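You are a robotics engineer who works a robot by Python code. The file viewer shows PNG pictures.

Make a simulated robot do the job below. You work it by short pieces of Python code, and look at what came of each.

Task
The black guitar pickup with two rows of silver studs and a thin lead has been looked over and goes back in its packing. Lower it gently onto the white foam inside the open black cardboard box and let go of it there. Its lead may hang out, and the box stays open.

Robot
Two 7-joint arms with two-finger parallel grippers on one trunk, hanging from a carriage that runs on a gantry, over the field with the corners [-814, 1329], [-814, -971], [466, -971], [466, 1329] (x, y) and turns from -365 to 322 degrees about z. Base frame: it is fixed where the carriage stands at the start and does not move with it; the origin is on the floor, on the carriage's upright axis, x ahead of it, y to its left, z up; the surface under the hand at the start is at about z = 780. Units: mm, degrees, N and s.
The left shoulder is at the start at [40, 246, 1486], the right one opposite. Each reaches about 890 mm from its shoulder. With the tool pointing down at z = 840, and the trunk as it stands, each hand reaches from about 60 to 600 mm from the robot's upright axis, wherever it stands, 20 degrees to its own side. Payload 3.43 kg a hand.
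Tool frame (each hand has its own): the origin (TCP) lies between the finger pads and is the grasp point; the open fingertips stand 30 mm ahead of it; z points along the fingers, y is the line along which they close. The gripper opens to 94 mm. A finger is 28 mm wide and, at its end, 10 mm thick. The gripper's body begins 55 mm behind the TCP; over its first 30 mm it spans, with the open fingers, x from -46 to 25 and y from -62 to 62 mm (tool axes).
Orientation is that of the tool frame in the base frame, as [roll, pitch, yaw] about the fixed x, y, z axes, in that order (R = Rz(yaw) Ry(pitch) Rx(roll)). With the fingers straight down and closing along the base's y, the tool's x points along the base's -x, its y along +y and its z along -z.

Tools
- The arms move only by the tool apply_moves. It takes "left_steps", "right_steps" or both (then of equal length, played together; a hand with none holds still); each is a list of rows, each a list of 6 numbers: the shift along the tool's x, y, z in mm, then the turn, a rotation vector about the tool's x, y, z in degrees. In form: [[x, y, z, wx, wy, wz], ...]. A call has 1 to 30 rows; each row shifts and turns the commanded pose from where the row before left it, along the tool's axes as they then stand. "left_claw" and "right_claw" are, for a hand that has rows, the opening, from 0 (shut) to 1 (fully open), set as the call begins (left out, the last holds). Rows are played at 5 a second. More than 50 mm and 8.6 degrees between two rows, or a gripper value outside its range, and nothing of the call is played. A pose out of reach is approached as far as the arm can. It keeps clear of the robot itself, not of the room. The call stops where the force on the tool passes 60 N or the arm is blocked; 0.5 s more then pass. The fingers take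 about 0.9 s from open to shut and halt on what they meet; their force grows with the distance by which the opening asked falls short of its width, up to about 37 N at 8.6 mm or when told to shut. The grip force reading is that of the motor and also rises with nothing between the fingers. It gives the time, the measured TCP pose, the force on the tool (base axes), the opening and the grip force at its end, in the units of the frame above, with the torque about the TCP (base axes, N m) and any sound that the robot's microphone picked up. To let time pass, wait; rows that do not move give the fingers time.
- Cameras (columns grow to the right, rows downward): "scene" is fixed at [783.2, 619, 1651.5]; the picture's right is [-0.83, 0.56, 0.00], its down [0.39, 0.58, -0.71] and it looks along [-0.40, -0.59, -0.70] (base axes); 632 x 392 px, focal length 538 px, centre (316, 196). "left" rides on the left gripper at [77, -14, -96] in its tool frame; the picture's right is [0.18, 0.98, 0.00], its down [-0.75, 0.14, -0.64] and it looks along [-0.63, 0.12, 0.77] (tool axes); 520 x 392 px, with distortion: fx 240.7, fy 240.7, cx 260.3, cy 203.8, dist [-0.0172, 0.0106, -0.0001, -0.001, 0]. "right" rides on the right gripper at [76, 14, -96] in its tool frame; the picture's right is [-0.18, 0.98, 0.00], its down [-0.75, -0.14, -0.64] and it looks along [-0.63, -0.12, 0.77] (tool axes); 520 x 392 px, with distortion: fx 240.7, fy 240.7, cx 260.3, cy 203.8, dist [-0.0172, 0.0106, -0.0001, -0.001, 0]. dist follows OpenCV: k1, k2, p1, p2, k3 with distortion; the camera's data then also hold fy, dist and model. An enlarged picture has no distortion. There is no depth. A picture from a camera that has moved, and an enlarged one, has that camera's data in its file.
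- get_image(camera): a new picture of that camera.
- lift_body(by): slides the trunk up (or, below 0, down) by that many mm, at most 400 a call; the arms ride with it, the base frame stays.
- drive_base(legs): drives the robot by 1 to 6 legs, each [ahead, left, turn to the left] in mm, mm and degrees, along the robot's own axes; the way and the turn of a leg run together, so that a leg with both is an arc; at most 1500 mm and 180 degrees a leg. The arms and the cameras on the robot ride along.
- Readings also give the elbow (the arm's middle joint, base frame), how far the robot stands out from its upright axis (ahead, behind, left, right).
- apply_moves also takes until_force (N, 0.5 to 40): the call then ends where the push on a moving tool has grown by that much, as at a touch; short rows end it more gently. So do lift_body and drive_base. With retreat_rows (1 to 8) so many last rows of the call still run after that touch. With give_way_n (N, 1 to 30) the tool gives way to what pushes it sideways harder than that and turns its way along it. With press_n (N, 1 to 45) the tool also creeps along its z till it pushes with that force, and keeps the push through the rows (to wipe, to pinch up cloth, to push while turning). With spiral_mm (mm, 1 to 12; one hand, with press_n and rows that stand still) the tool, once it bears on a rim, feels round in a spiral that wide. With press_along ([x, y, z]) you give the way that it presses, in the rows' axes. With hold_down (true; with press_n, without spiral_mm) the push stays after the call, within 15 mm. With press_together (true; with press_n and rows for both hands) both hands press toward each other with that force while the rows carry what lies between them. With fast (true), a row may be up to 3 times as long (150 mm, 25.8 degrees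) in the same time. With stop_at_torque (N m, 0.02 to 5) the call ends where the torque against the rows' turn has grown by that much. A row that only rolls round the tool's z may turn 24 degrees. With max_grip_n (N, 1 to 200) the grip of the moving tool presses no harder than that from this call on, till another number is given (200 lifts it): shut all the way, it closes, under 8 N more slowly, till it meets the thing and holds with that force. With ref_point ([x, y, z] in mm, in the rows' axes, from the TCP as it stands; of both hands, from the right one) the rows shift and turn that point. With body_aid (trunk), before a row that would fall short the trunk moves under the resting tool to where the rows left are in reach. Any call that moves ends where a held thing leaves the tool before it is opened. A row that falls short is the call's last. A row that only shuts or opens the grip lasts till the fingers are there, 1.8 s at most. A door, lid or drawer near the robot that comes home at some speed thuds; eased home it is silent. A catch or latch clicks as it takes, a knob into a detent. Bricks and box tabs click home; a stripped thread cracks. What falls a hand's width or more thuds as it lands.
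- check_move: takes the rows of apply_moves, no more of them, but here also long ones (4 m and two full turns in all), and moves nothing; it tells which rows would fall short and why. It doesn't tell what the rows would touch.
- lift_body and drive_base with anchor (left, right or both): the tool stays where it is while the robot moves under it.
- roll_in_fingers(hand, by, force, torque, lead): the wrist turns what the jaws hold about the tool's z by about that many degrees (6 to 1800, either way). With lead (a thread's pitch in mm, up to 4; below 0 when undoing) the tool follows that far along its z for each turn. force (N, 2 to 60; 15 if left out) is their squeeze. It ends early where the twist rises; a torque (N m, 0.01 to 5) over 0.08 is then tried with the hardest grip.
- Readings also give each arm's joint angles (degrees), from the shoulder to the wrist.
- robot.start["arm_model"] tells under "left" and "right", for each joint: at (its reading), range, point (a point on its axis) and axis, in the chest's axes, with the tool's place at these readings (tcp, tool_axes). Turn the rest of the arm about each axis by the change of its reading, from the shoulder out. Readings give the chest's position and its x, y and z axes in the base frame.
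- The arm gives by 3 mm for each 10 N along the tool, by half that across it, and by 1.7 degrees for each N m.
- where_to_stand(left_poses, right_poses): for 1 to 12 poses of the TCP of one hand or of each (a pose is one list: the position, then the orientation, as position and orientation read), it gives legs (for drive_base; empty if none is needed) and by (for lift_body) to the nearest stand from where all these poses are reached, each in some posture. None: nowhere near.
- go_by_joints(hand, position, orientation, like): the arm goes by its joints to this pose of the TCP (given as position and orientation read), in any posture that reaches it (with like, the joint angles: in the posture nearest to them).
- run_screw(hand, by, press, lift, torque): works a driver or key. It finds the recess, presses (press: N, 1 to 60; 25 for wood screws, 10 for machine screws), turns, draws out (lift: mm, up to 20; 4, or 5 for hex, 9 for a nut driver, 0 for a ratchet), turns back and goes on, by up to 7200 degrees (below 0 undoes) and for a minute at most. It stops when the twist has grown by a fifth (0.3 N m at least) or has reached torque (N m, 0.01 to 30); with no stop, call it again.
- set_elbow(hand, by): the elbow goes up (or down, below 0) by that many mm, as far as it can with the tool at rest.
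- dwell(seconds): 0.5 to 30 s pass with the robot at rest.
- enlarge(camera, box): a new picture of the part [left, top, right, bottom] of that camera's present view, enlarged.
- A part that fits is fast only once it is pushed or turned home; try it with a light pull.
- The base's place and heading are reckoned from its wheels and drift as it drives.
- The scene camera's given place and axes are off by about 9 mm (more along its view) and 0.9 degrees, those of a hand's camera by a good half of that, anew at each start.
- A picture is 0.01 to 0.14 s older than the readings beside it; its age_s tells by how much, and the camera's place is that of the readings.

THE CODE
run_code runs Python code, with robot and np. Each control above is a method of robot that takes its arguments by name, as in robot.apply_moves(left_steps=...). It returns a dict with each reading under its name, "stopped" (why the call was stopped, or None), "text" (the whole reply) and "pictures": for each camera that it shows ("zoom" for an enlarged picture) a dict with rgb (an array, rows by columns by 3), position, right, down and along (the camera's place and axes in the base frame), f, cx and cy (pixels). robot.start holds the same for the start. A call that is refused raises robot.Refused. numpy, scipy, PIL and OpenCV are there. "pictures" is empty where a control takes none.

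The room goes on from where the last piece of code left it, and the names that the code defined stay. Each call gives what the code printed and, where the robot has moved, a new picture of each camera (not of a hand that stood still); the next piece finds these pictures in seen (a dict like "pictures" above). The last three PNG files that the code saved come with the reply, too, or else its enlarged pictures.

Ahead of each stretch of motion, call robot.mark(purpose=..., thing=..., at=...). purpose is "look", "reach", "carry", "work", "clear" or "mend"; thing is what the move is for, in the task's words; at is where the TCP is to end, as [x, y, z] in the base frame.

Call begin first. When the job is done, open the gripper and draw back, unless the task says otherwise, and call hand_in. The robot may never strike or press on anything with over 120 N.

Request:
begin()

```text
The code runs in /workdir/runs/start0.
time: 0.0
left_position: [470.5, 532.3, 1034.7]
left_orientation: [179.9, 0.0, 180.0]
left_wrist_force: [-0.3, 0.7, -0.1]
left_ft_torque: [0.01, -0.03, 0.01]
left_finger_gap: 93.9
left_finger_force: 0.1
left_joint angles: [18.4, 12.6, 29.6, 79.3, 6.5, -101.5, -38.3]
left_elbow: [168.6, 337.9, 1184.0]
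right_position: [528.7, -331.5, 1009.9]
right_orientation: [-180.0, 0.0, -180.0]
right_wrist_force: [0.4, -1.1, -0.6]
right_ft_torque: [0.01, 0.01, -0.03]
right_finger_gap: 93.8
right_finger_force: 0.0
right_joint angles: [17.6, 3.3, 8.6, 81.2, 3.3, -99.1, -12.4]
right_elbow: [170.9, -268.9, 1172.7]
trunk travel left (down, up): [-639.0, 142.0]
robot x, y, heading: [0.6, 1.2, 0.1]
stands out: [574.0, 94.0, 594.0, 394.0]
chest position: [-0.9, 0.7, 1485.4]
chest axes: [[1.0, 0.0, 0.0], [0.0, 1.0, 0.0], [0.0, 0.0, 1.0]]
at 0 s; pictures: scene, right, left
```

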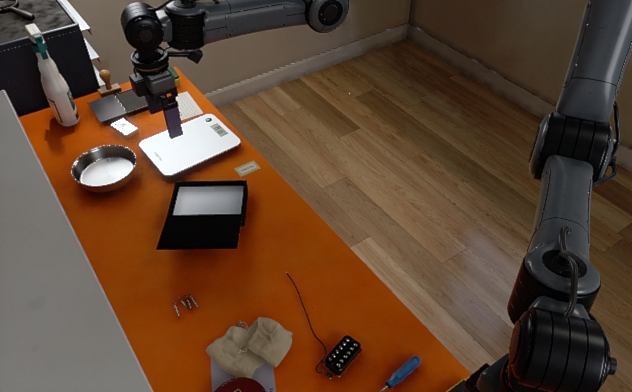

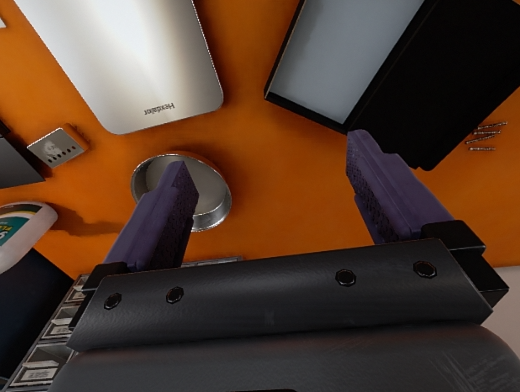

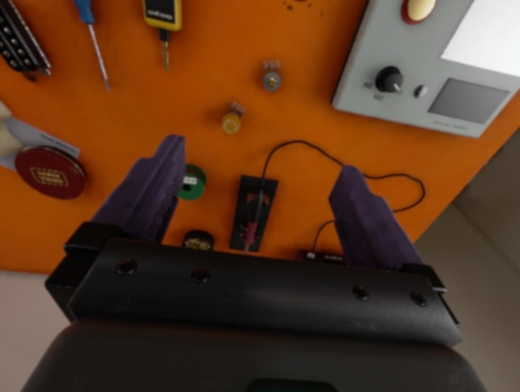

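```python
from PIL import Image
print(robot.start.keys())
for k,p in robot.start['pictures'].items():
    print(k,{a:b for a,b in p.items() if a!='rgb'})
a=robot.enlarge(camera='scene',box=[270,260,430,392])
za=a['pictures']['zoom']; print({k:v for k,v in za.items() if k!='rgb'},za['rgb'].shape)
b=robot.enlarge(camera='scene',box=[140,160,280,265])
zb=b['pictures']['zoom']; print({k:v for k,v in zb.items() if k!='rgb'},zb['rgb'].shape)
c=robot.enlarge(camera='scene',box=[305,325,385,385])
zc=c['pictures']['zoom']; print({k:v for k,v in zc.items() if k!='rgb'},zc['rgb'].shape)
```

```text
dict_keys(['stopped', 'text', 'time', 'left_position', 'left_orientation', 'left_wrist_force', 'left_ft_torque', 'left_finger_gap', 'left_finger_force', 'left_joint angles', 'left_elbow', 'right_position', 'right_orientation', 'right_wrist_force', 'right_ft_torque', 'right_finger_gap', 'right_finger_force', 'right_joint angles', 'right_elbow', 'trunk travel left (down, up)', 'robot x, y, heading', 'stands out', 'chest position', 'chest axes', 'pictures', 'arm_model'])
scene {'position': array([ 783.2,  619. , 1651.5]), 'right': array([-0.8317,  0.5552,  0.    ]), 'down': array([ 0.3898,  0.5841, -0.712 ]), 'along': array([-0.3953, -0.5922, -0.7022]), 'f': 538.5, 'cx': 316.0, 'cy': 196.0, 'age_s': 0.073}
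right {'position': array([ 451.1, -316.8, 1106.2]), 'right': array([1.833e-01, 9.831e-01, 1.000e-04]), 'down': array([ 0.7544, -0.1406,  0.6413]), 'along': array([ 0.6303, -0.1175, -0.7673]), 'f': 240.7, 'cx': 260.3, 'cy': 203.8, 'fy': 240.7, 'dist': array([-0.0172,  0.0106, -0.0001, -0.001 ,  0.    ]), 'model': 'radial', 'age_s': 0.018}
left {'position': array([ 392.7,  518.7, 1132. ]), 'right': array([-0.1837,  0.983 , -0.0013]), 'down': array([0.753 , 0.1417, 0.6426]), 'along': array([ 0.6318,  0.117 , -0.7662]), 'f': 240.7, 'cx': 260.3, 'cy': 203.8, 'fy': 240.7, 'dist': array([-0.0172,  0.0106, -0.0001, -0.001 ,  0.    ]), 'model': 'radial', 'age_s': 0.031}
{'position': array([ 783.2,  619. , 1651.5]), 'right': array([-0.8317,  0.5552,  0.    ]), 'down': array([ 0.3898,  0.5841, -0.712 ]), 'along': array([-0.3953, -0.5922, -0.7022]), 'f': 1599.2, 'cx': 215.0, 'cy': -190.1, 'age_s': 0.073} (392, 632, 3)
{'position': array([ 783.2,  619. , 1651.5]), 'right': array([-0.8317,  0.5552,  0.    ]), 'down': array([ 0.3898,  0.5841, -0.712 ]), 'along': array([-0.3953, -0.5922, -0.7022]), 'f': 2010.4, 'cx': 711.7, 'cy': 134.4, 'age_s': 0.073} (392, 632, 3)
{'position': array([ 783.2,  619. , 1651.5]), 'right': array([-0.8317,  0.5552,  0.    ]), 'down': array([ 0.3898,  0.5841, -0.712 ]), 'along': array([-0.3953, -0.5922, -0.7022]), 'f': 3518.2, 'cx': 126.5, 'cy': -842.8, 'age_s': 0.073} (392, 632, 3)
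at 0 s; pictures: 002_zoom.png, 003_zoom.png, 004_zoom.png
```

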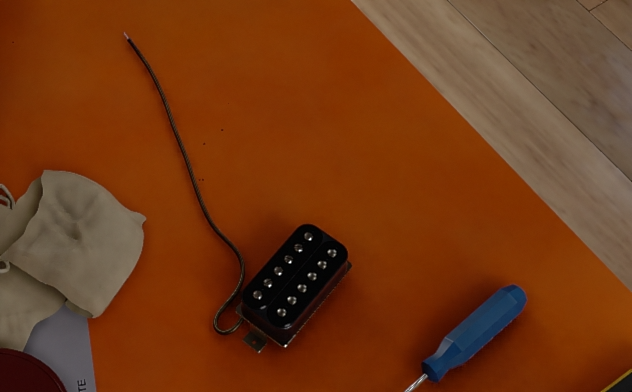

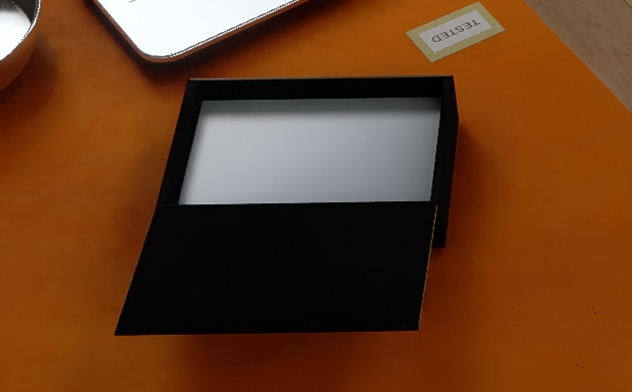

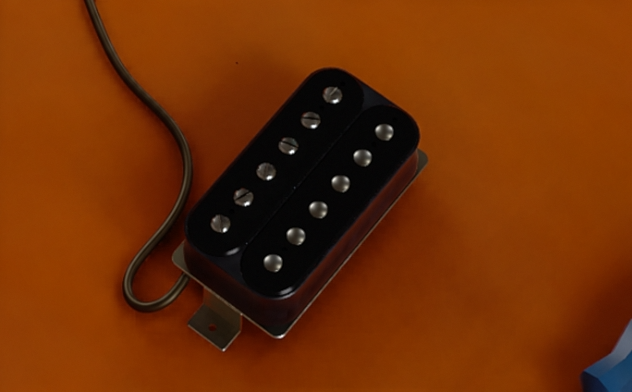

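```python
import cv2
def ray(p,u,v):
    if p.get('dist') is not None:
        K=np.array([[p['f'],0,p['cx']],[0,p.get('fy',p['f']),p['cy']],[0,0,1.]])
        x,y=cv2.undistortPoints(np.array([[[u,v]]],float),K,np.array(p['dist'],float))[0,0]
    else:
        x=(u-p['cx'])/p['f'];y=(v-p['cy'])/p['f']
    d=np.array(p['along'])+x*np.array(p['right'])+y*np.array(p['down'])
    return np.array(p['position'],float),d/np.linalg.norm(d)
def onz(p,u,v,z):
    o,d=ray(p,u,v);return o+d*(z-o[2])/d[2]
def tri(*obs):
    A=np.zeros((3,3));b=np.zeros(3);R=[]
    for p,u,v in obs:
        o,d=ray(p,u,v);M=np.eye(3)-np.outer(d,d);A+=M;b+=M@o;R.append((o,M))
    X=np.linalg.solve(A,b)
    return X,[round(float(np.linalg.norm(M@(X-o))),1) for o,M in R]
def proj(p,X):
    q=np.array(X,float)-p['position'];z=q@p['along'];x=q@p['right']/z;y=q@p['down']/z
    if p.get('dist') is not None:
        k1,k2,p1,p2,k3=p['dist'];r2=x*x+y*y;s=1+k1*r2+k2*r2*r2
        x,y=x*s+2*p1*x*y+p2*(r2+2*x*x),y*s+p1*(r2+2*y*y)+2*p2*x*y
    return np.array([p['cx']+p['f']*x,p['cy']+p['f']*y])
np.set_printoptions(precision=1,suppress=True)
r1=robot.enlarge(camera='right',box=[250,0,520,200])['pictures']['zoom']
l1=robot.enlarge(camera='left',box=[0,0,130,100])['pictures']['zoom']
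for z in (r1,l1): print({k:v for k,v in z.items() if k!='rgb'},z['rgb'].shape)
def bright(p,name,g=0.5,s=2):
    im=(255*(p['rgb']/255.)**g).astype(np.uint8)
    Image.fromarray(im).resize((im.shape[1]*s,im.shape[0]*s),Image.LANCZOS).save(name)
bright(r1,'r1.png');bright(l1,'l1.png');bright(zb,'zb.png',0.4)
```

```text
{'position': array([ 451.1, -316.8, 1106.2]), 'right': array([0.2, 1. , 0. ]), 'down': array([ 0.8, -0.1,  0.6]), 'along': array([ 0.6, -0.1, -0.8]), 'f': 459.7, 'cx': 19.6, 'cy': 393.6, 'age_s': 0.018} (392, 520, 3)
{'position': array([ 392.7,  518.7, 1132. ]), 'right': array([-0.2,  1. , -0. ]), 'down': array([0.8, 0.1, 0.6]), 'along': array([ 0.6,  0.1, -0.8]), 'f': 933.6, 'cx': 1018.6, 'cy': 794.6, 'age_s': 0.031} (392, 520, 3)
at 0 s; pictures: r1.png, l1.png, zb.png
```

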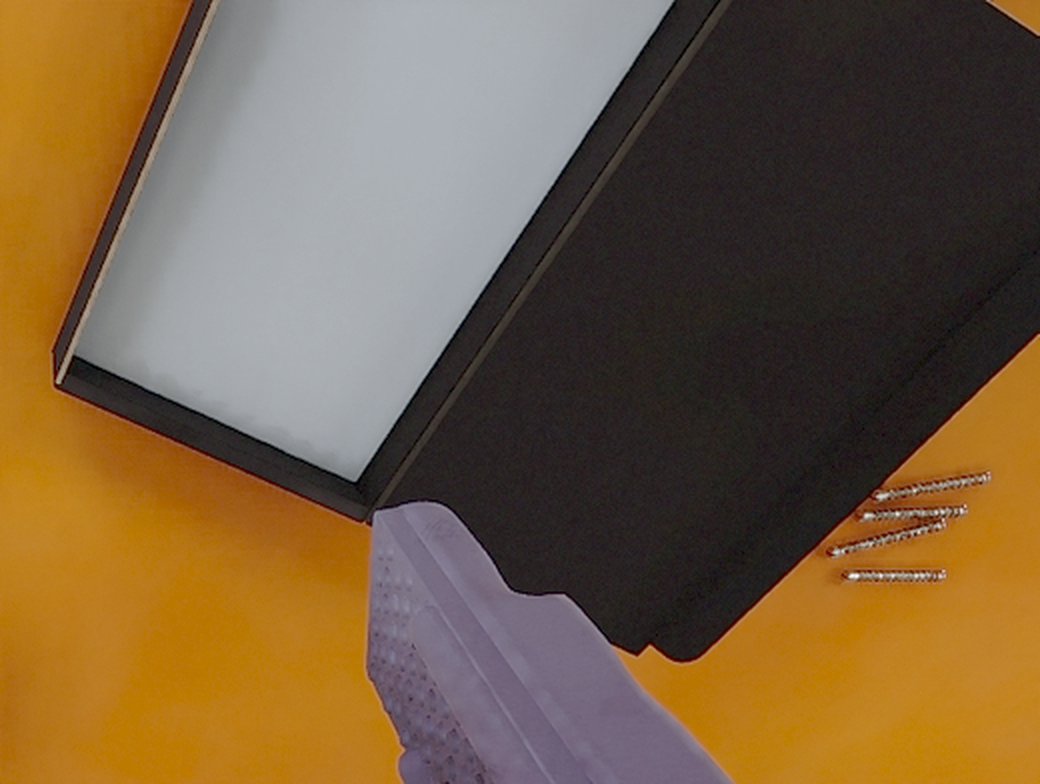

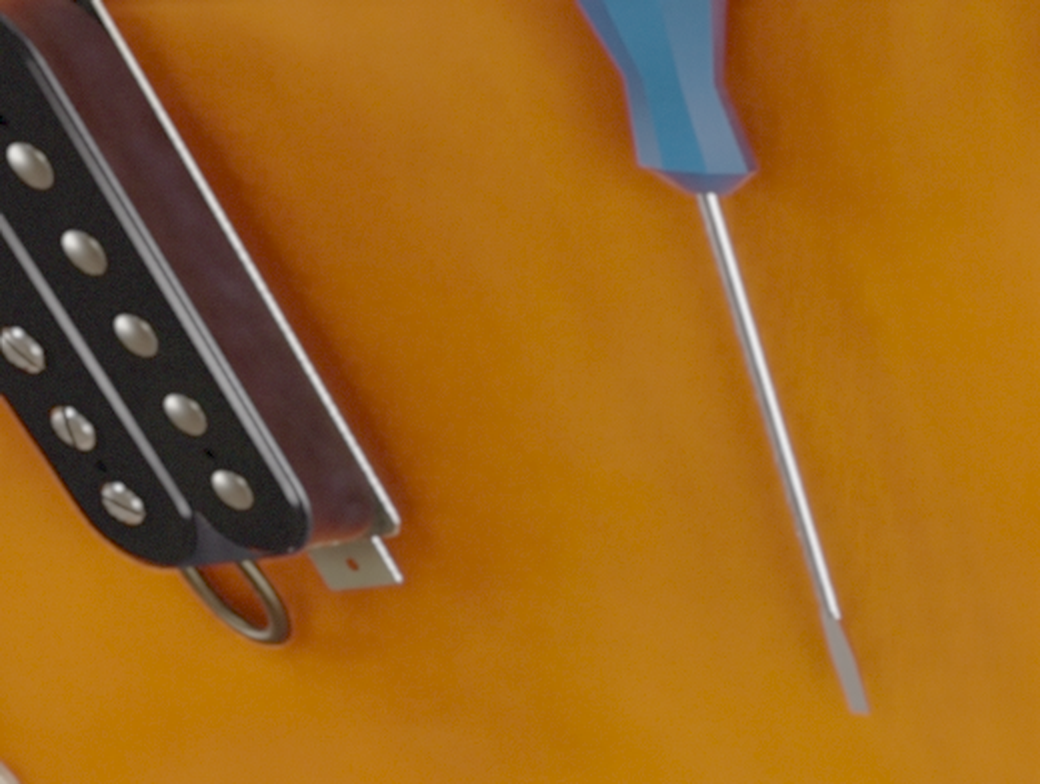

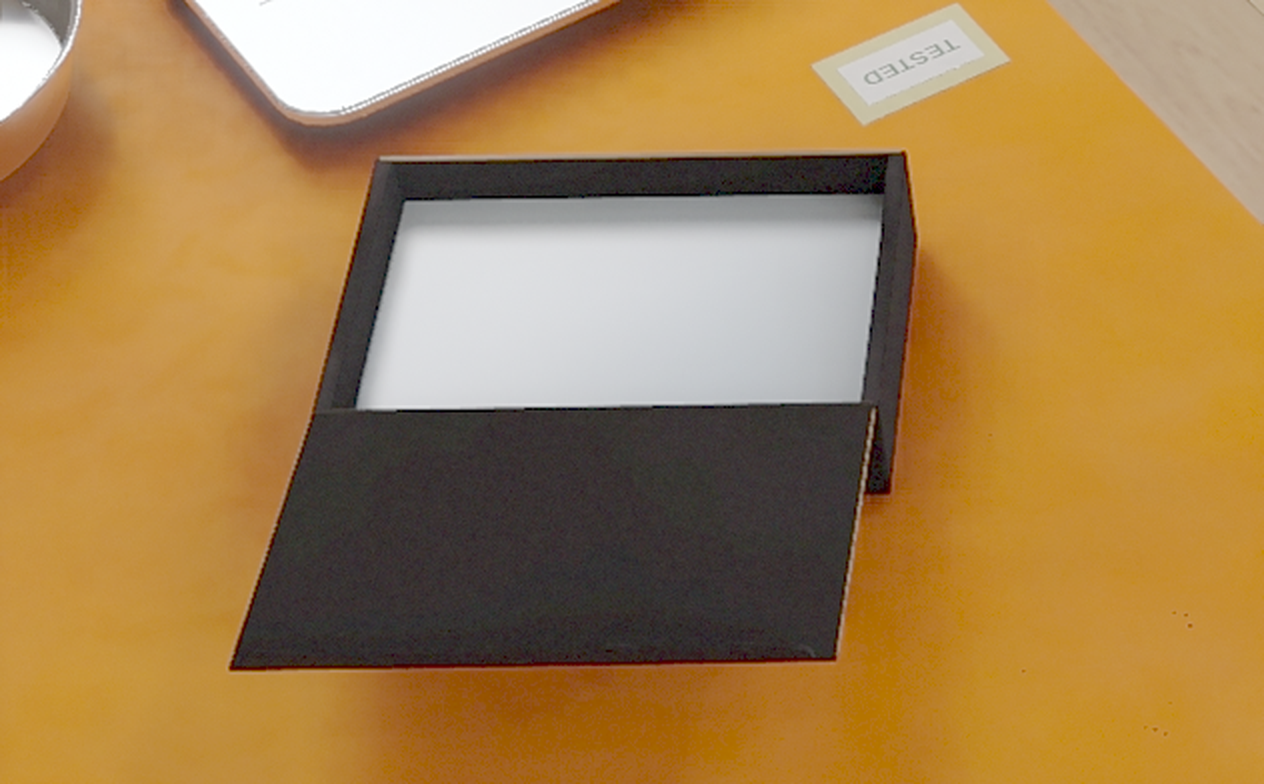

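```python
# studs
S=[(273,263),(295.5,236.5),(318,210),(340.5,184),(362,158),(384,132)]
Sc=[(220,223.5),(243,197.5),(266,171.5),(288.5,145.5),(310.5,120.5),(332,95)]
L=[(232,489),(185,414),(136,335),(84,252),(30,165)]
Lc=[(122,502),(73,427),(22,350)]
for s,l in list(zip(S,L))+list(zip(Sc,Lc)):
    print(tri((zc,*s),(l1,l[0]/2,l[1]/2)))
print('hole',tri((zc,212.5,328),(l1,176,282)))
print('plate corner',tri((zc,281,337),(l1,199,265)))
print('tab corner',tri((zc,224,350),(l1,201,291)))
for z in (805,810):
    print([onz(zc,*s,z) for s in (S[0],S[-1],Sc[0],Sc[-1])])
print('box')
print('rim far +x',tri((zb,379/2,158/2),(r1,57/2,386/2)))
print('foam far +x',tri((zb,404/2,201/2),(r1,75/2,354/2)))
print('hinge +x',tri((zb,315/2,411/2),(r1,369/2,522/2)))
print('lid +x',tri((zb,231/2,669/2),(r1,638/2,656/2)))
for nm,uv in dict(a=(379,158),b=(905,152),c=(876,404),d=(315,411)).items():
    print(nm,[onz(zb,uv[0]/2,uv[1]/2,z) for z in (815,820,825)])
print('bottom',onz(zb,890/2,492/2,780),onz(zb,916/2,238/2,780))
print('lead',[onz(za,*uv,781) for uv in [(126,35),(165,100),(205,210),(241,265),(215,322),(228,333),(241,320)]])
print('cloth',[onz(za,*uv,781) for uv in [(146,218),(135,270),(95,318),(45,170)]])
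print('screwdriver',[onz(za,*uv,790) for uv in [(520,292),(430,370)]])
```

```text
(array([499. , 261.6, 804.3]), [4.9, 4.9])
(array([489.6, 258.8, 804.3]), [4.9, 4.9])
(array([480.2, 256. , 804.2]), [4.9, 4.9])
(array([470.7, 253.2, 804.2]), [4.9, 4.9])
(array([461.3, 250.2, 803.9]), [4.8, 4.8])
(array([504. , 244.8, 804.8]), [5.1, 5.1])
(array([494.5, 242. , 804.7]), [5.1, 5.1])
(array([485.2, 239.5, 804.9]), [5.0, 5.0])
hole (array([515. , 257.5, 780. ]), [5.1, 5.1])
plate corner (array([504.8, 273.8, 789.9]), [4.8, 4.8])
tab corner (array([516.3, 264.5, 780.1]), [4.8, 4.8])
[array([502.2, 266.6, 805. ]), array([455.5, 252.2, 805. ]), array([507.2, 249.8, 805. ]), array([460.6, 235.5, 805. ])]
[array([503.8, 268.7, 810. ]), array([457.5, 254.4, 810. ]), array([508.9, 252. , 810. ]), array([462.5, 237.8, 810. ])]
box
rim far +x (array([ 543.3, -328.3,  791.7]), [0.7, 0.7])
foam far +x (array([ 539.6, -321.6,  776.4]), [1.7, 1.7])
hinge +x (array([ 604.9, -228.4,  800.6]), [0.3, 0.3])
lid +x (array([ 665.4, -134.6,  818.4]), [0.8, 0.8])
a [array([ 550.3, -303.2,  815. ]), array([ 551.7, -297.7,  820. ]), array([ 553.1, -292.2,  825. ])]
b [array([ 415.7, -216.6,  815. ]), array([ 417.9, -211.6,  820. ]), array([ 420.1, -206.6,  825. ])]
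c [array([ 473.4, -127.7,  815. ]), array([ 475.2, -123.2,  820. ]), array([ 477.1, -118.7,  825. ])]
d [array([ 608.1, -214.3,  815. ]), array([ 609.2, -209.3,  820. ]), array([ 610.2, -204.3,  825. ])]
bottom [ 473.8 -125.3  780. ] [ 416.3 -215.   780. ]
lead [array([464.1,  32.2, 781. ]), array([470.6,  91.7, 781. ]), array([493.9, 174.5, 781. ]), array([496.6, 217.9, 781. ]), array([530.1, 239.8, 781. ]), array([527.6, 249.8, 781. ]), array([516.7, 247.3, 781. ])]
cloth [array([527.2, 159. , 781. ]), array([551.4, 185.3, 781. ]), array([587.2, 198.7, 781. ]), array([562.1,  94.5, 781. ])]
screwdriver [array([373.1, 327.5, 790. ]), array([447.7, 335.6, 790. ])]
at 0 s; pictures: none, as the robot has not moved
```

```python
for z in (811,816):
  print(z,'right cam: a',onz(r1,57/2,386/2,z),'d',onz(r1,369/2,522/2,z),'along front rim',onz(r1,215/2,0,z),'hinge',onz(r1,728/2,0,z))
print('bottom a',onz(r1,53/2,350/2,780),onz(r1,196/2,0,780))
for z in (790,795,800): print('foam',z,onz(r1,75/2,354/2,z),onz(r1,357/2,483/2,z),onz(zb,404/2,201/2,z))
print('screws',onz(r1,843/2,576/2,781),onz(r1,945/2,575/2,781),onz(r1,990/2,477/2,781))
print('left cam studs',[onz(l1,l[0]/2,l[1]/2,804.5) for l in L+Lc], onz(l1,176,282,781))
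z5=robot.enlarge(camera='scene',box=[160,280,215,325])['pictures']['zoom']
z6=robot.enlarge(camera='scene',box=[120,60,220,150])['pictures']['zoom']
z7=robot.enlarge(camera='scene',box=[400,230,632,392])['pictures']['zoom']
print(robot.start['arm_model'])
```

```text
811 right cam: a [ 537.  -327.3  811. ] d [ 599.4 -231.3  811. ] along front rim [ 455.5 -274.   811. ] hinge [ 478.4 -151.   811. ]
816 right cam: a [ 535.5 -327.1  816. ] d [ 596.9 -232.8  816. ] along front rim [ 455.4 -274.7  816. ] hinge [ 477.9 -153.8  816. ]
bottom a [ 534.6 -327.7  780. ] [ 455.  -274.5  780. ]
foam 790 [ 534.5 -320.6  790. ] [ 594.5 -230.   790. ] [ 544.8 -308.2  790. ]
foam 795 [ 533.2 -320.6  795. ] [ 592.2 -231.4  795. ] [ 546.2 -302.8  795. ]
foam 800 [ 531.8 -320.5  800. ] [ 589.9 -232.8  800. ] [ 547.5 -297.4  800. ]
screws [670.6 -41.5 781. ] [677.4  -2.9 781. ] [638.   -3.8 781. ]
left cam studs [array([497.4, 256.1, 804.5]), array([487.9, 253.4, 804.5]), array([478.4, 250.7, 804.5]), array([468.8, 248. , 804.5]), array([459.2, 245.3, 804.5]), array([502.5, 238.7, 804.5]), array([492.9, 236.1, 804.5]), array([483.5, 233.3, 804.5])] [513.3 252.4 781. ]
{'left': {'at': [18.45, 12.56, 29.59, 79.25, 6.53, -101.47, -38.3], 'range': [[-66.0, 170.0], [-23.0, 147.0], [-147.0, 147.0], [2.0, 144.0], [-84.0, 84.0], [-115.0, 115.0], [-172.0, 172.0]], 'point': [[40.0, 173.2, 0.0], [40.0, 246.2, 0.0], [71.4, 268.3, -94.1], [169.4, 334.9, -301.9], [410.5, 484.3, -276.6], [470.6, 531.8, -261.0], [470.6, 531.8, -316.0]], 'axis': [[0.0, -1.0, 0.0], [0.9486, 0.0, 0.3165], [-0.3089, -0.2174, 0.9259], [0.5283, -0.8488, -0.0231], [-0.156, -0.1237, 0.98], [0.6198, -0.7847, -0.0004], [0.0001, -0.0004, 1.0]], 'slides': [False, False, False, False, False, False, False], 'tcp': [470.6, 531.9, -451.0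], 'tool_axes': [[-1.0, 0.0, 0.0001], [0.0, 1.0, 0.0004], [-0.0001, 0.0004, -1.0]]}, 'right': {'at': [17.61, 3.27, 8.56, 81.19, 3.28, -99.09, -12.39], 'range': [[-66.0, 170.0], [-23.0, 147.0], [-147.0, 147.0], [2.0, 144.0], [-84.0, 84.0], [-115.0, 115.0], [-172.0, 172.0]], 'point': [[40.0, -173.2, 0.0], [40.0, -246.2, 0.0], [70.7, -252.0, -96.7], [171.7, -270.2, -312.8], [452.5, -315.3, -299.0], [527.9, -331.9, -286.6], [527.9, -331.8, -341.6]], 'axis': [[0.0, -1.0, 0.0], [-0.9532, 0.0, -0.3025], [0.302, -0.0571, -0.9516], [-0.159, -0.9872, 0.0088], [0.1544, -0.0337, -0.9874], [-0.2145, -0.9767, -0.0003], [0.0, 0.0003, -1.0]], 'slides': [False, False, False, False, False, False, False], 'tcp': [527.9, -331.8, -476.6], 'tool_axes': [[-1.0, 0.0, 0.0], [0.0, 1.0, 0.0003], [0.0, 0.0003, -1.0]]}}
at 0 s; pictures: 007_zoom.png, 008_zoom.png, 009_zoom.png
```

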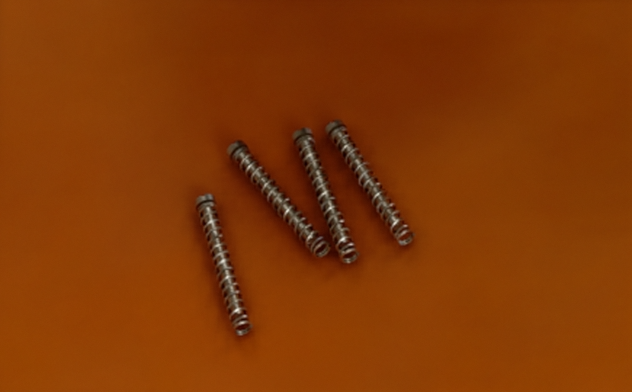

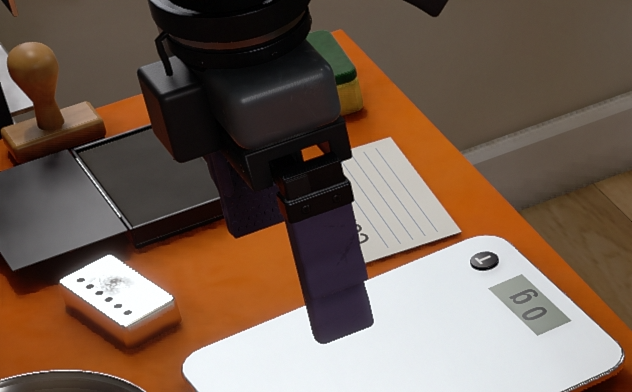

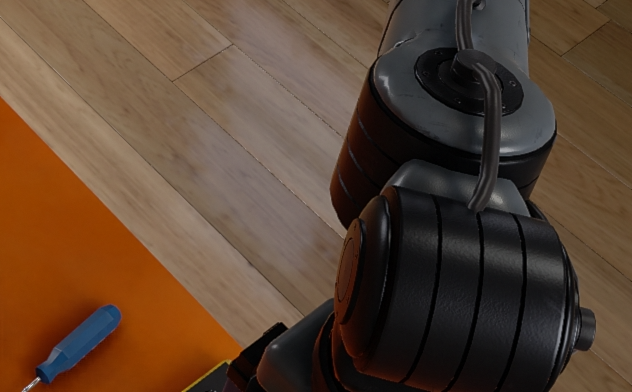

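```python
from scipy.spatial.transform import Rotation as Rot, Slerp
sc=robot.start['pictures']['scene']
print('right fingertip by scene',onz(z6,315,343,980),onz(z6,373,323,980),'expected y -274.5, x 528.7 mid')
print('screw by scene',onz(z5,204,196,782),onz(z5,243,334,782))
B=onz(sc,68,120,780);print('bottle base',B)
for z in (980,1000,1020,1040):print(z,onz(sc,33,27,z))
print('stamp',onz(sc,109,90,790))
print(robot.where_to_stand(left_poses=[[478,243,818,180,0,-164],[500,-232,835,180,0,147],[500,-232,960,180,0,147]]))
print(robot.where_to_stand(left_poses=[[478,243,818,180,0,-164]]))
def pose(r,h='left'): return np.array(r[h+'_position'],float),Rot.from_euler('xyz',r[h+'_orientation'],degrees=True)
def down(yaw): return Rot.from_euler('xyz',[180,0,yaw],degrees=True)
def rows_from(p,R,Ps,Rs):
    out=[]
    for q,Q in zip(Ps,Rs):
        out.append([float(x) for x in np.r_[R.inv().apply(q-p),(R.inv()*Q).as_rotvec(degrees=True)]]);p,R=np.array(q),Q
    return out
def bez(C,t):
    C=[np.array(c,float) for c in C]
    while len(C)>1: C=[a*(1-t)+b*t for a,b in zip(C,C[1:])]
    return C[0]
def path(p,R,ctrl,Q,n,rot=(0,1)):
    T=np.linspace(0,1,400);P=np.array([bez([p]+list(ctrl),t) for t in T])
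    s=np.r_[0,np.cumsum(np.linalg.norm(np.diff(P,axis=0),axis=1))];s/=s[-1]
    u=np.arange(1,n+1)/n;e=u*u*(3-2*u)
    Ps=[np.array([np.interp(x,s,P[:,k]) for k in range(3)]) for x in e]
    sl=Slerp([0,1],Rot.concatenate([R,Q]))
    Rs=[sl(float(np.clip((x-rot[0])/(rot[1]-rot[0]),0,1))) for x in e]
    return rows_from(p,R,Ps,Rs)
p,R=pose(robot.start)
rows=path(p,R,[[475,280,1000],[477,242,885]],down(196),14)
print(np.array(rows))
print(robot.check_move(left_steps=rows+[[0,0,67,0,0,0]])['text'])
```

```text
right fingertip by scene [ 557.1 -243.9  980. ] [ 529.1 -242.9  980. ] expected y -274.5, x 528.7 mid
screw by scene [680.2 -23.  782. ] [687.3  14.5 782. ]
bottle base [ 685.7 -728.5  780. ]
980 [ 670.2 -878.   980. ]
1000 [ 673.6 -833.4 1000. ]
1020 [ 677.  -788.8 1020. ]
1040 [ 680.3 -744.2 1040. ]
stamp [ 549.7 -792.1  790. ]
{'stopped': None, 'text': 'legs: [[75.0, -75.0, 0.0]]\nby: -400.0', 'legs': [[75.0, -75.0, 0.0]], 'by': -400.0, 'pictures': {}}
{'stopped': None, 'text': 'legs: []\nby: -200.0', 'legs': [], 'by': -200.0, 'pictures': {}}
[[ -0.1  -4.9   0.7   0.    0.   -0.2]
 [ -0.2 -13.8   2.    0.    0.   -0.7]
 [ -0.1 -21.2   3.5   0.    0.   -1. ]
 [  0.4 -27.    5.1   0.    0.   -1.3]
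 [  1.1 -31.1   7.1   0.    0.   -1.5]
 [  2.1 -33.6   9.4   0.    0.   -1.6]
 [  3.1 -34.2  12.1   0.    0.   -1.7]
 [  3.9 -33.   15.    0.    0.   -1.7]
 [  4.4 -29.7  17.9   0.    0.   -1.6]
 [  4.2 -24.4  20.2   0.    0.   -1.5]
 [  3.5 -17.7  20.7   0.    0.   -1.3]
 [  2.3 -10.9  18.3   0.    0.   -1. ]
 [  1.2  -5.5  12.8   0.    0.   -0.7]
 [  0.4  -1.6   4.7   0.    0.   -0.2]]
every row is in reach
at 0 s; pictures: scene
```

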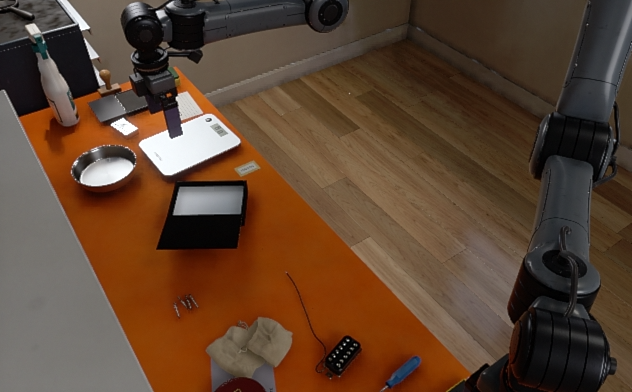

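```python
robot.mark(purpose='reach',thing='black guitar pickup',at=[477,242,818])
r=robot.apply_moves(left_steps=rows,left_claw=0.68)
print(r['text'])
```

```text
time: 3.3
left_position: [477.0, 242.7, 886.1]
left_orientation: [179.9, 0.2, -163.9]
left_wrist_force: [0.3, -0.9, 0.6]
left_ft_torque: [0.0, 0.02, 0.01]
left_finger_gap: 64.2
left_finger_force: 0.0
left_joint angles: [10.8, -5.2, -0.2, 70.7, 31.6, -80.0, -14.1]
left_elbow: [135.4, 214.1, 1158.1]
right_position: [528.6, -331.4, 1009.8]
right_orientation: [-180.0, 0.0, -180.0]
right_wrist_force: [-0.9, 0.9, -0.2]
right_ft_torque: [-0.03, 0.0, 0.0]
right_finger_gap: 93.8
right_finger_force: 0.0
right_joint angles: [17.6, 3.3, 8.6, 81.1, 3.3, -99.0, -12.4]
right_elbow: [170.9, -268.9, 1172.7]
left joints allow a turn about the tool's z of: [340.0, -50.0]
trunk travel left (down, up): [-639.0, 142.0]
robot x, y, heading: [0.6, 1.2, 0.1]
stands out: [574.0, 94.0, 309.0, 394.0]
chest position: [-1.0, 0.8, 1485.8]
chest axes: [[1.0, 0.0, -0.0001], [0.0, 1.0, 0.0001], [0.0001, -0.0001, 1.0]]
at 3 s; pictures: scene, left
```

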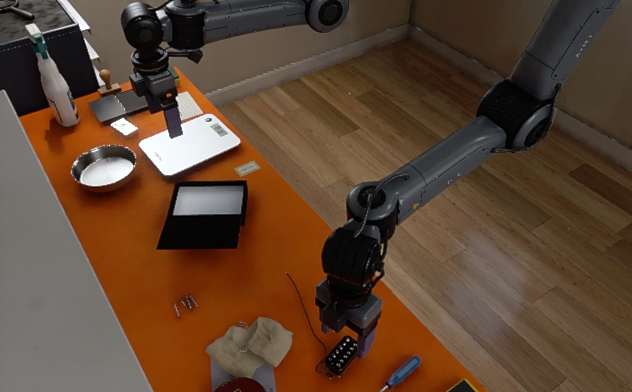

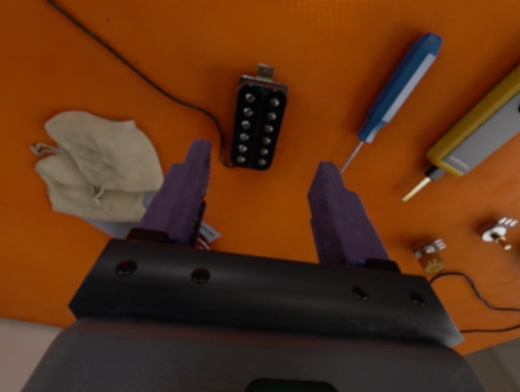

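```python
l2=robot.enlarge(camera='left',box=[175,55,350,187])['pictures']['zoom']
s2=robot.enlarge(camera='scene',box=[300,305,400,385])['pictures']['zoom']
bright(l2,'l2.png',0.6);bright(s2,'s2.png',0.6)
```

```text
at 3 s; pictures: l2.png, s2.png
```

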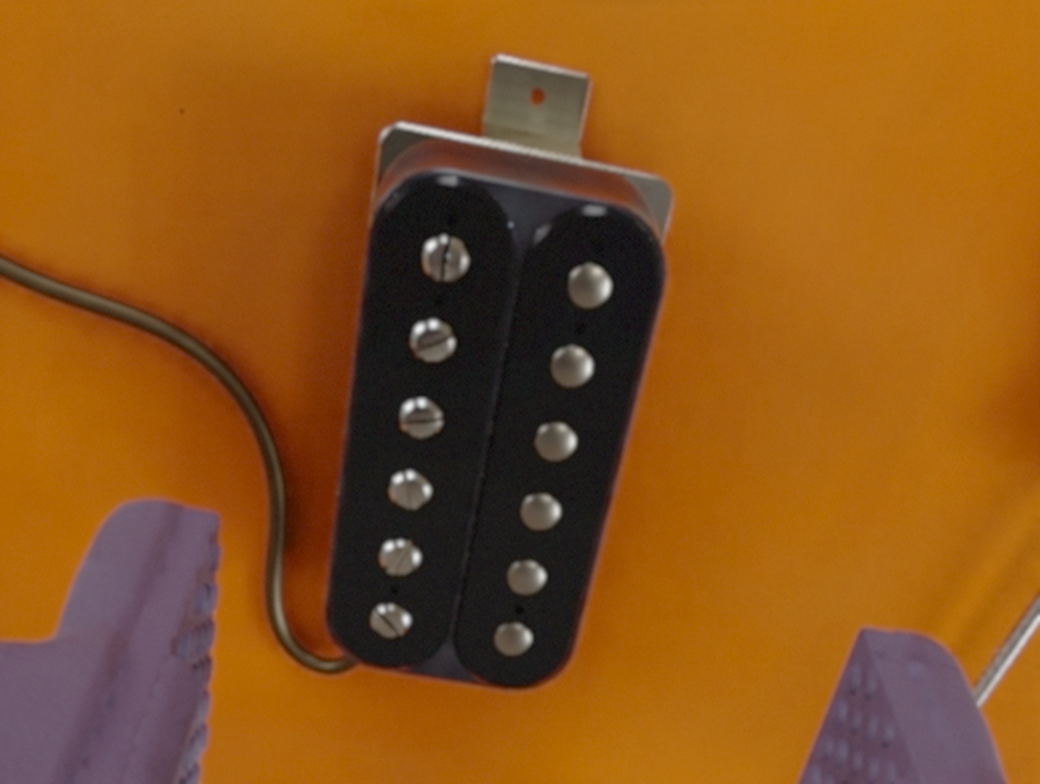

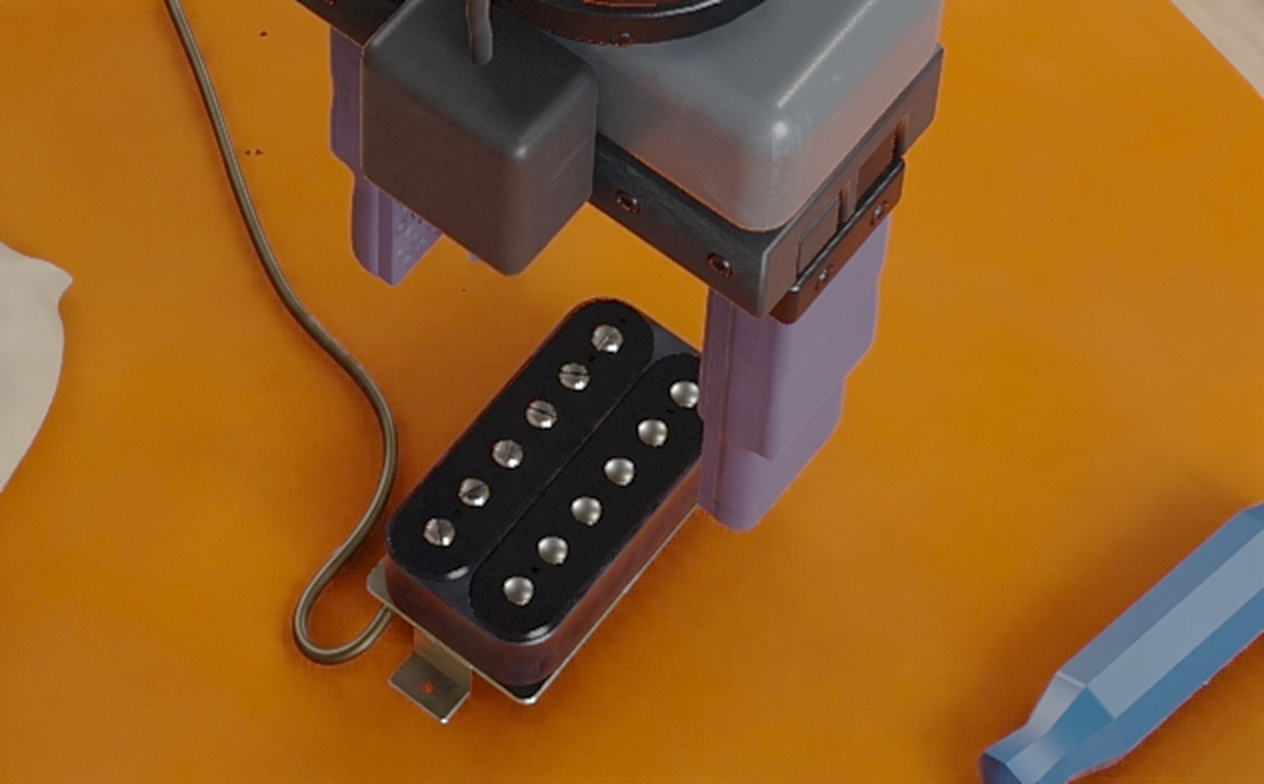

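```python
M=[(513,638),(527,577),(541,511),(556,441),(572,366),(590,285)]
Mc=[(391,621),(400,556),(410,489),(421,417),(433,340),(445,258)]
for m,l in list(zip(M,L))+list(zip(Mc,Lc)):
    print(tri((l2,m[0]/2,m[1]/2),(l1,l[0]/2,l[1]/2)))
for z in (802,805,808):
    P=np.array([onz(l2,m[0]/2,m[1]/2,z) for m in M+Mc]);d=P[0]-P[5]+P[6]-P[11]
    print(z,P.mean(0),np.degrees(np.arctan2(d[1],d[0])),np.linalg.norm(d)/2)
p,R=pose(r)
for uv in [(219,512),(862,629)]:
    X=onz(l2,uv[0]/2,uv[1]/2,p[2]-30);print('tip',R.inv().apply(X-p))
for uv in [(392,286),(474,263),(700,505)]:
    X=onz(s2,uv[0]/2,uv[1]/2,p[2]-30);print('tip scene',R.inv().apply(X-p))
print('pickup scene', R.inv().apply(np.mean([onz(zc,*s,805) for s in S+Sc],0)-p))
print('lead',[R.inv().apply(onz(l2,u/2,v/2,782)-p) for u,v in [(130,315),(230,385),(275,480),(275,600),(330,665)]])
print('plate',[R.inv().apply(onz(l2,u/2,v/2,790)-p) for u,v in [(380,135),(672,190)]],'tab',R.inv().apply(onz(l2,543/2,63/2,781)-p))
```

```text
(array([498.6, 255.1, 803.9]), [1.0, 1.0])
(array([489.1, 252.5, 803.9]), [1.0, 1.0])
(array([479.6, 249.7, 803.7]), [1.0, 1.0])
(array([470. , 246.9, 803.7]), [1.0, 1.0])
(array([460.5, 244.1, 803.5]), [1.0, 1.0])
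(array([503.5, 238.2, 804.6]), [1.0, 1.0])
(array([493.9, 235.3, 804.2]), [0.9, 0.9])
(array([484.5, 232.5, 804.1]), [0.9, 0.9])
802 [479. 240. 802.] 16.156301783697725 50.59026873235646
805 [477.8 239.5 805. ] 16.156301783697714 49.748967145898206
808 [476.6 238.9 808. ] 16.156301783697728 48.907665559439984
tip [ 13.3 -30.6  29.9]
tip [12.4 34.2 30. ]
tip scene [-22.9 -19.7  30. ]
tip scene [-10.5 -11.8  30. ]
tip scene [-21.7  45.   30.2]
pickup scene [-6.3  6.7 81.1]
lead [array([  3. , -53.7, 104. ]), array([ -4.3, -39.5, 104. ]), array([-17.5, -32.1, 104.1]), array([-37.6, -30.4, 104.2]), array([-47.9, -20.6, 104.2])]
plate [array([ 33.5, -22.3,  95.9]), array([34. , 14.6, 96. ])] tab [ 43.3  -3.6 104.9]
at 3 s; pictures: none, as the robot has not moved
```

```python
p,R=pose(r)
G=np.array([478.6,237.9,817.5])
robot.mark(purpose='reach',thing='black guitar pickup',at=G.tolist())
rows=path(p,R,[[G[0],G[1],865],G],down(196.2),7)
r=robot.apply_moves(left_steps=rows)
print({k:r[k] for k in r if k.startswith('left_') or k=='stopped'})
if not r['stopped'] and np.linalg.norm(r['left_wrist_force'])<4:
    r=robot.apply_moves(left_steps=[[0]*6],left_claw=0,max_grip_n=20)
    print(r['text'])
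l3=robot.enlarge(camera='left',box=[150,80,370,246])['pictures']['zoom']
s3=robot.enlarge(camera='scene',box=[300,312,400,392])['pictures']['zoom']
bright(l3,'l3.png',0.6);bright(s3,'s3.png',0.6)
```

```text
{'stopped': None, 'left_position': [478.9, 236.3, 817.1], 'left_orientation': [-179.8, -0.2, -164.2], 'left_wrist_force': [-0.1, -1.0, 0.4], 'left_ft_torque': [0.0, 0.0, 0.02], 'left_finger_gap': 64.2, 'left_finger_force': 0.1, 'left_joint angles': [16.3, -7.9, 7.8, 52.5, 23.9, -66.4, -11.6], 'left_elbow': [162.6, 202.2, 1173.2]}
time: 7.0
left_position: [479.0, 236.1, 817.0]
left_orientation: [-179.6, -0.4, -163.9]
left_wrist_force: [-0.3, -0.7, 0.0]
left_mean force: [0.02, 0.06, 0.25]
left_ft_torque: [0.04, 0.03, -0.03]
left_finger_gap: 37.3
left_finger_force: 18.1
left_joint angles: [16.4, -7.9, 7.8, 52.5, 24.0, -66.3, -11.4]
left_elbow: [162.6, 202.2, 1173.2]
right_position: [528.7, -331.6, 1009.9]
right_orientation: [-180.0, 0.0, -180.0]
right_wrist_force: [0.2, 0.7, -0.3]
right_mean force: [0.04, 0.0, 0.02]
right_ft_torque: [-0.01, 0.0, 0.0]
right_finger_gap: 93.8
right_finger_force: 0.1
right_joint angles: [17.6, 3.3, 8.6, 81.1, 3.3, -99.0, -12.4]
right_elbow: [170.9, -268.9, 1172.7]
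left joints allow a turn about the tool's z of: [330.0, -30.0]
trunk travel left (down, up): [-639.0, 142.0]
robot x, y, heading: [0.6, 1.2, 0.1]
stands out: [574.0, 94.0, 311.0, 394.0]
chest position: [-0.9, 0.7, 1485.8]
chest axes: [[1.0, 0.0, 0.0], [0.0, 1.0, 0.0], [0.0, 0.0, 1.0]]
at 7 s; pictures: scene, left, l3.png, s3.png
```

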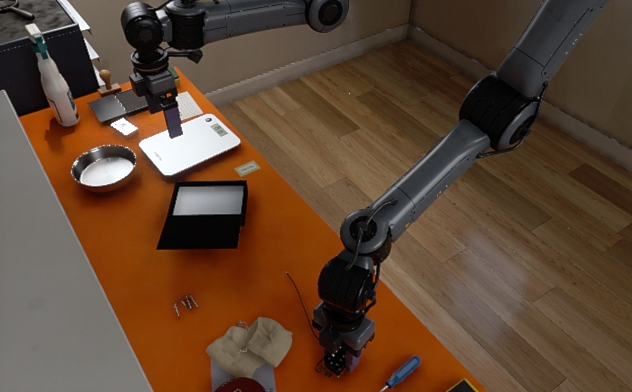

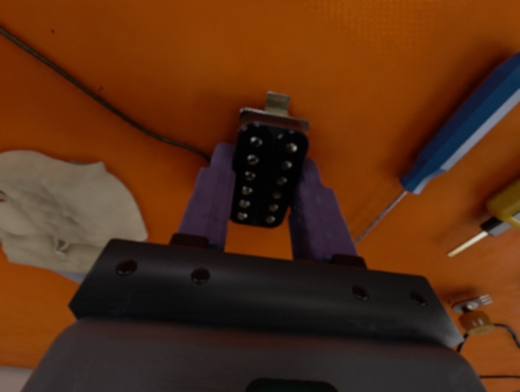

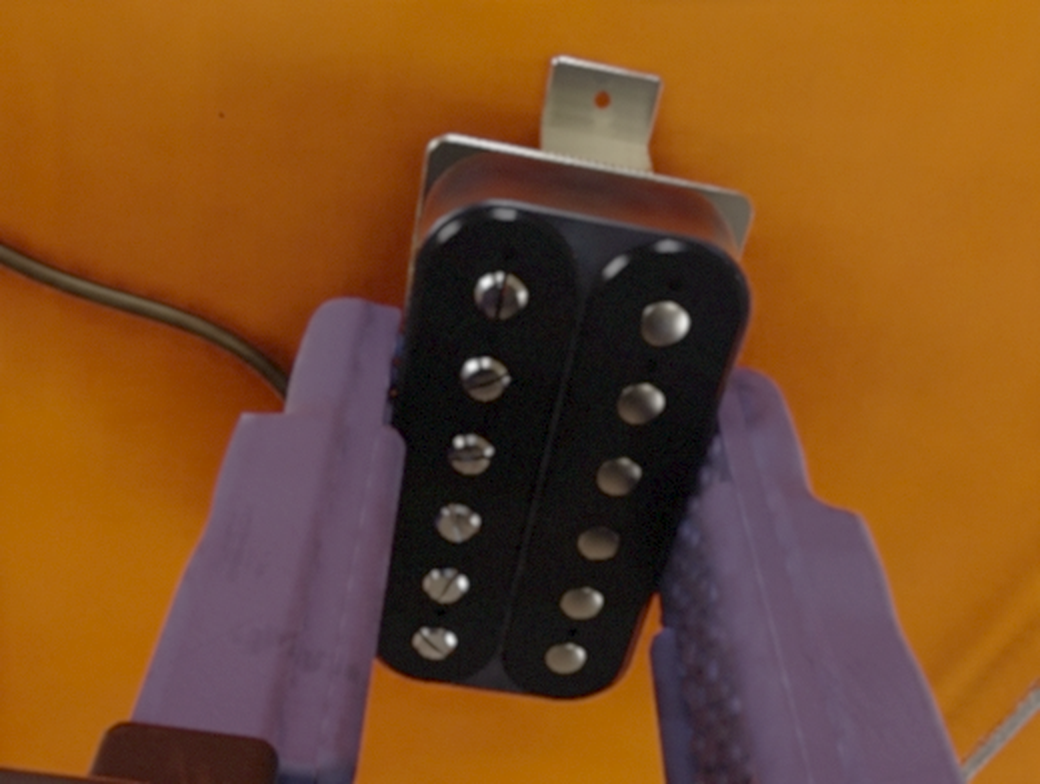

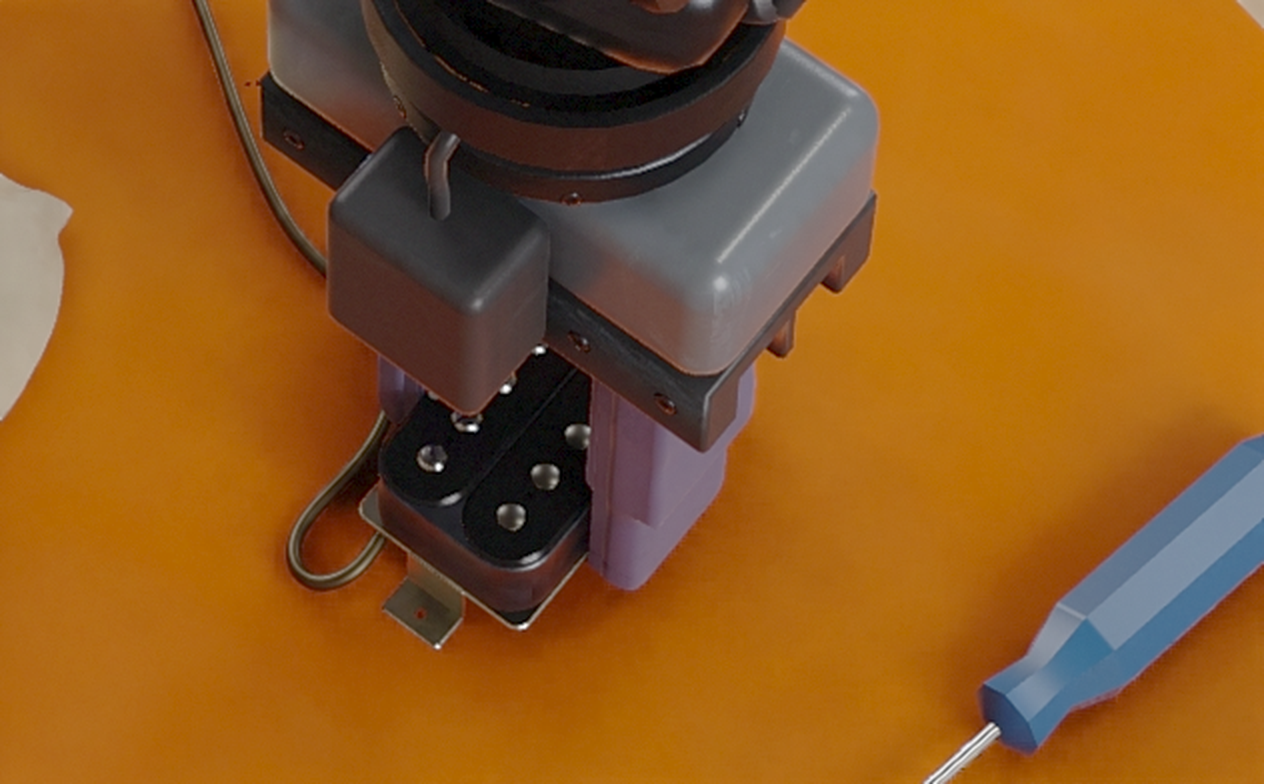

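```python
p,R=pose(r)
for y in (180,140,100):
    A=np.array([497,y,930.])
    rows=path(p,R,[[p[0],p[1],925],A],down(147),12,rot=(0.15,1))
    print(y,np.abs(np.array(rows)).max(0),robot.check_move(left_steps=rows+[[0,0,50,0,0,0],[-10,0,58,0,0,0]])['text'])
```

```text
180 [ 7.1  9.4 16.8  0.1  0.   7.2] every row is in reach
140 [ 7.9 16.1 18.6  0.1  0.   7.2] every row is in reach
100 [ 8.8 21.6 19.8  0.1  0.   7.2] every row is in reach
at 7 s; pictures: scene
```

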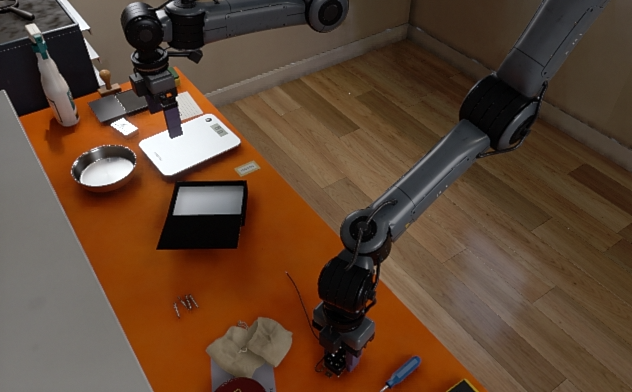

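```python
A=np.array([497,120,930.])
robot.mark(purpose='carry',thing='black guitar pickup',at=A.tolist())
rows=path(p,R,[[p[0],p[1],925],A],down(147),13,rot=(0.15,1))
r=robot.apply_moves(left_steps=rows)
print(r['text'])
s4=robot.enlarge(camera='scene',box=[200,220,400,380])['pictures']['zoom']
bright(s4,'s4.png',0.6)
```

```text
time: 10.0
left_position: [497.1, 119.3, 929.1]
left_orientation: [179.6, -0.1, 146.9]
left_wrist_force: [0.3, 0.1, -1.2]
left_ft_torque: [0.0, -0.05, 0.0]
left_finger_gap: 37.3
left_finger_force: 18.1
left_joint angles: [14.0, -4.7, -17.4, 72.8, 14.9, -87.5, -29.9]
left_elbow: [149.9, 209.4, 1166.8]
right_position: [528.6, -331.5, 1009.9]
right_orientation: [-180.0, 0.0, -180.0]
right_wrist_force: [-0.4, 0.2, 0.5]
right_ft_torque: [-0.01, 0.0, 0.01]
right_finger_gap: 93.8
right_finger_force: 0.1
right_joint angles: [17.6, 3.3, 8.6, 81.1, 3.3, -99.0, -12.4]
right_elbow: [170.9, -268.9, 1172.7]
left joints allow a turn about the tool's z of: [300.0, -70.0]
trunk travel left (down, up): [-639.0, 142.0]
robot x, y, heading: [0.6, 1.2, 0.1]
stands out: [574.0, 94.0, 308.0, 394.0]
chest position: [-1.0, 0.7, 1485.7]
chest axes: [[1.0, 0.0, -0.0001], [0.0, 1.0, 0.0], [0.0001, 0.0, 1.0]]
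at 10 s; pictures: scene, left, s4.png
```

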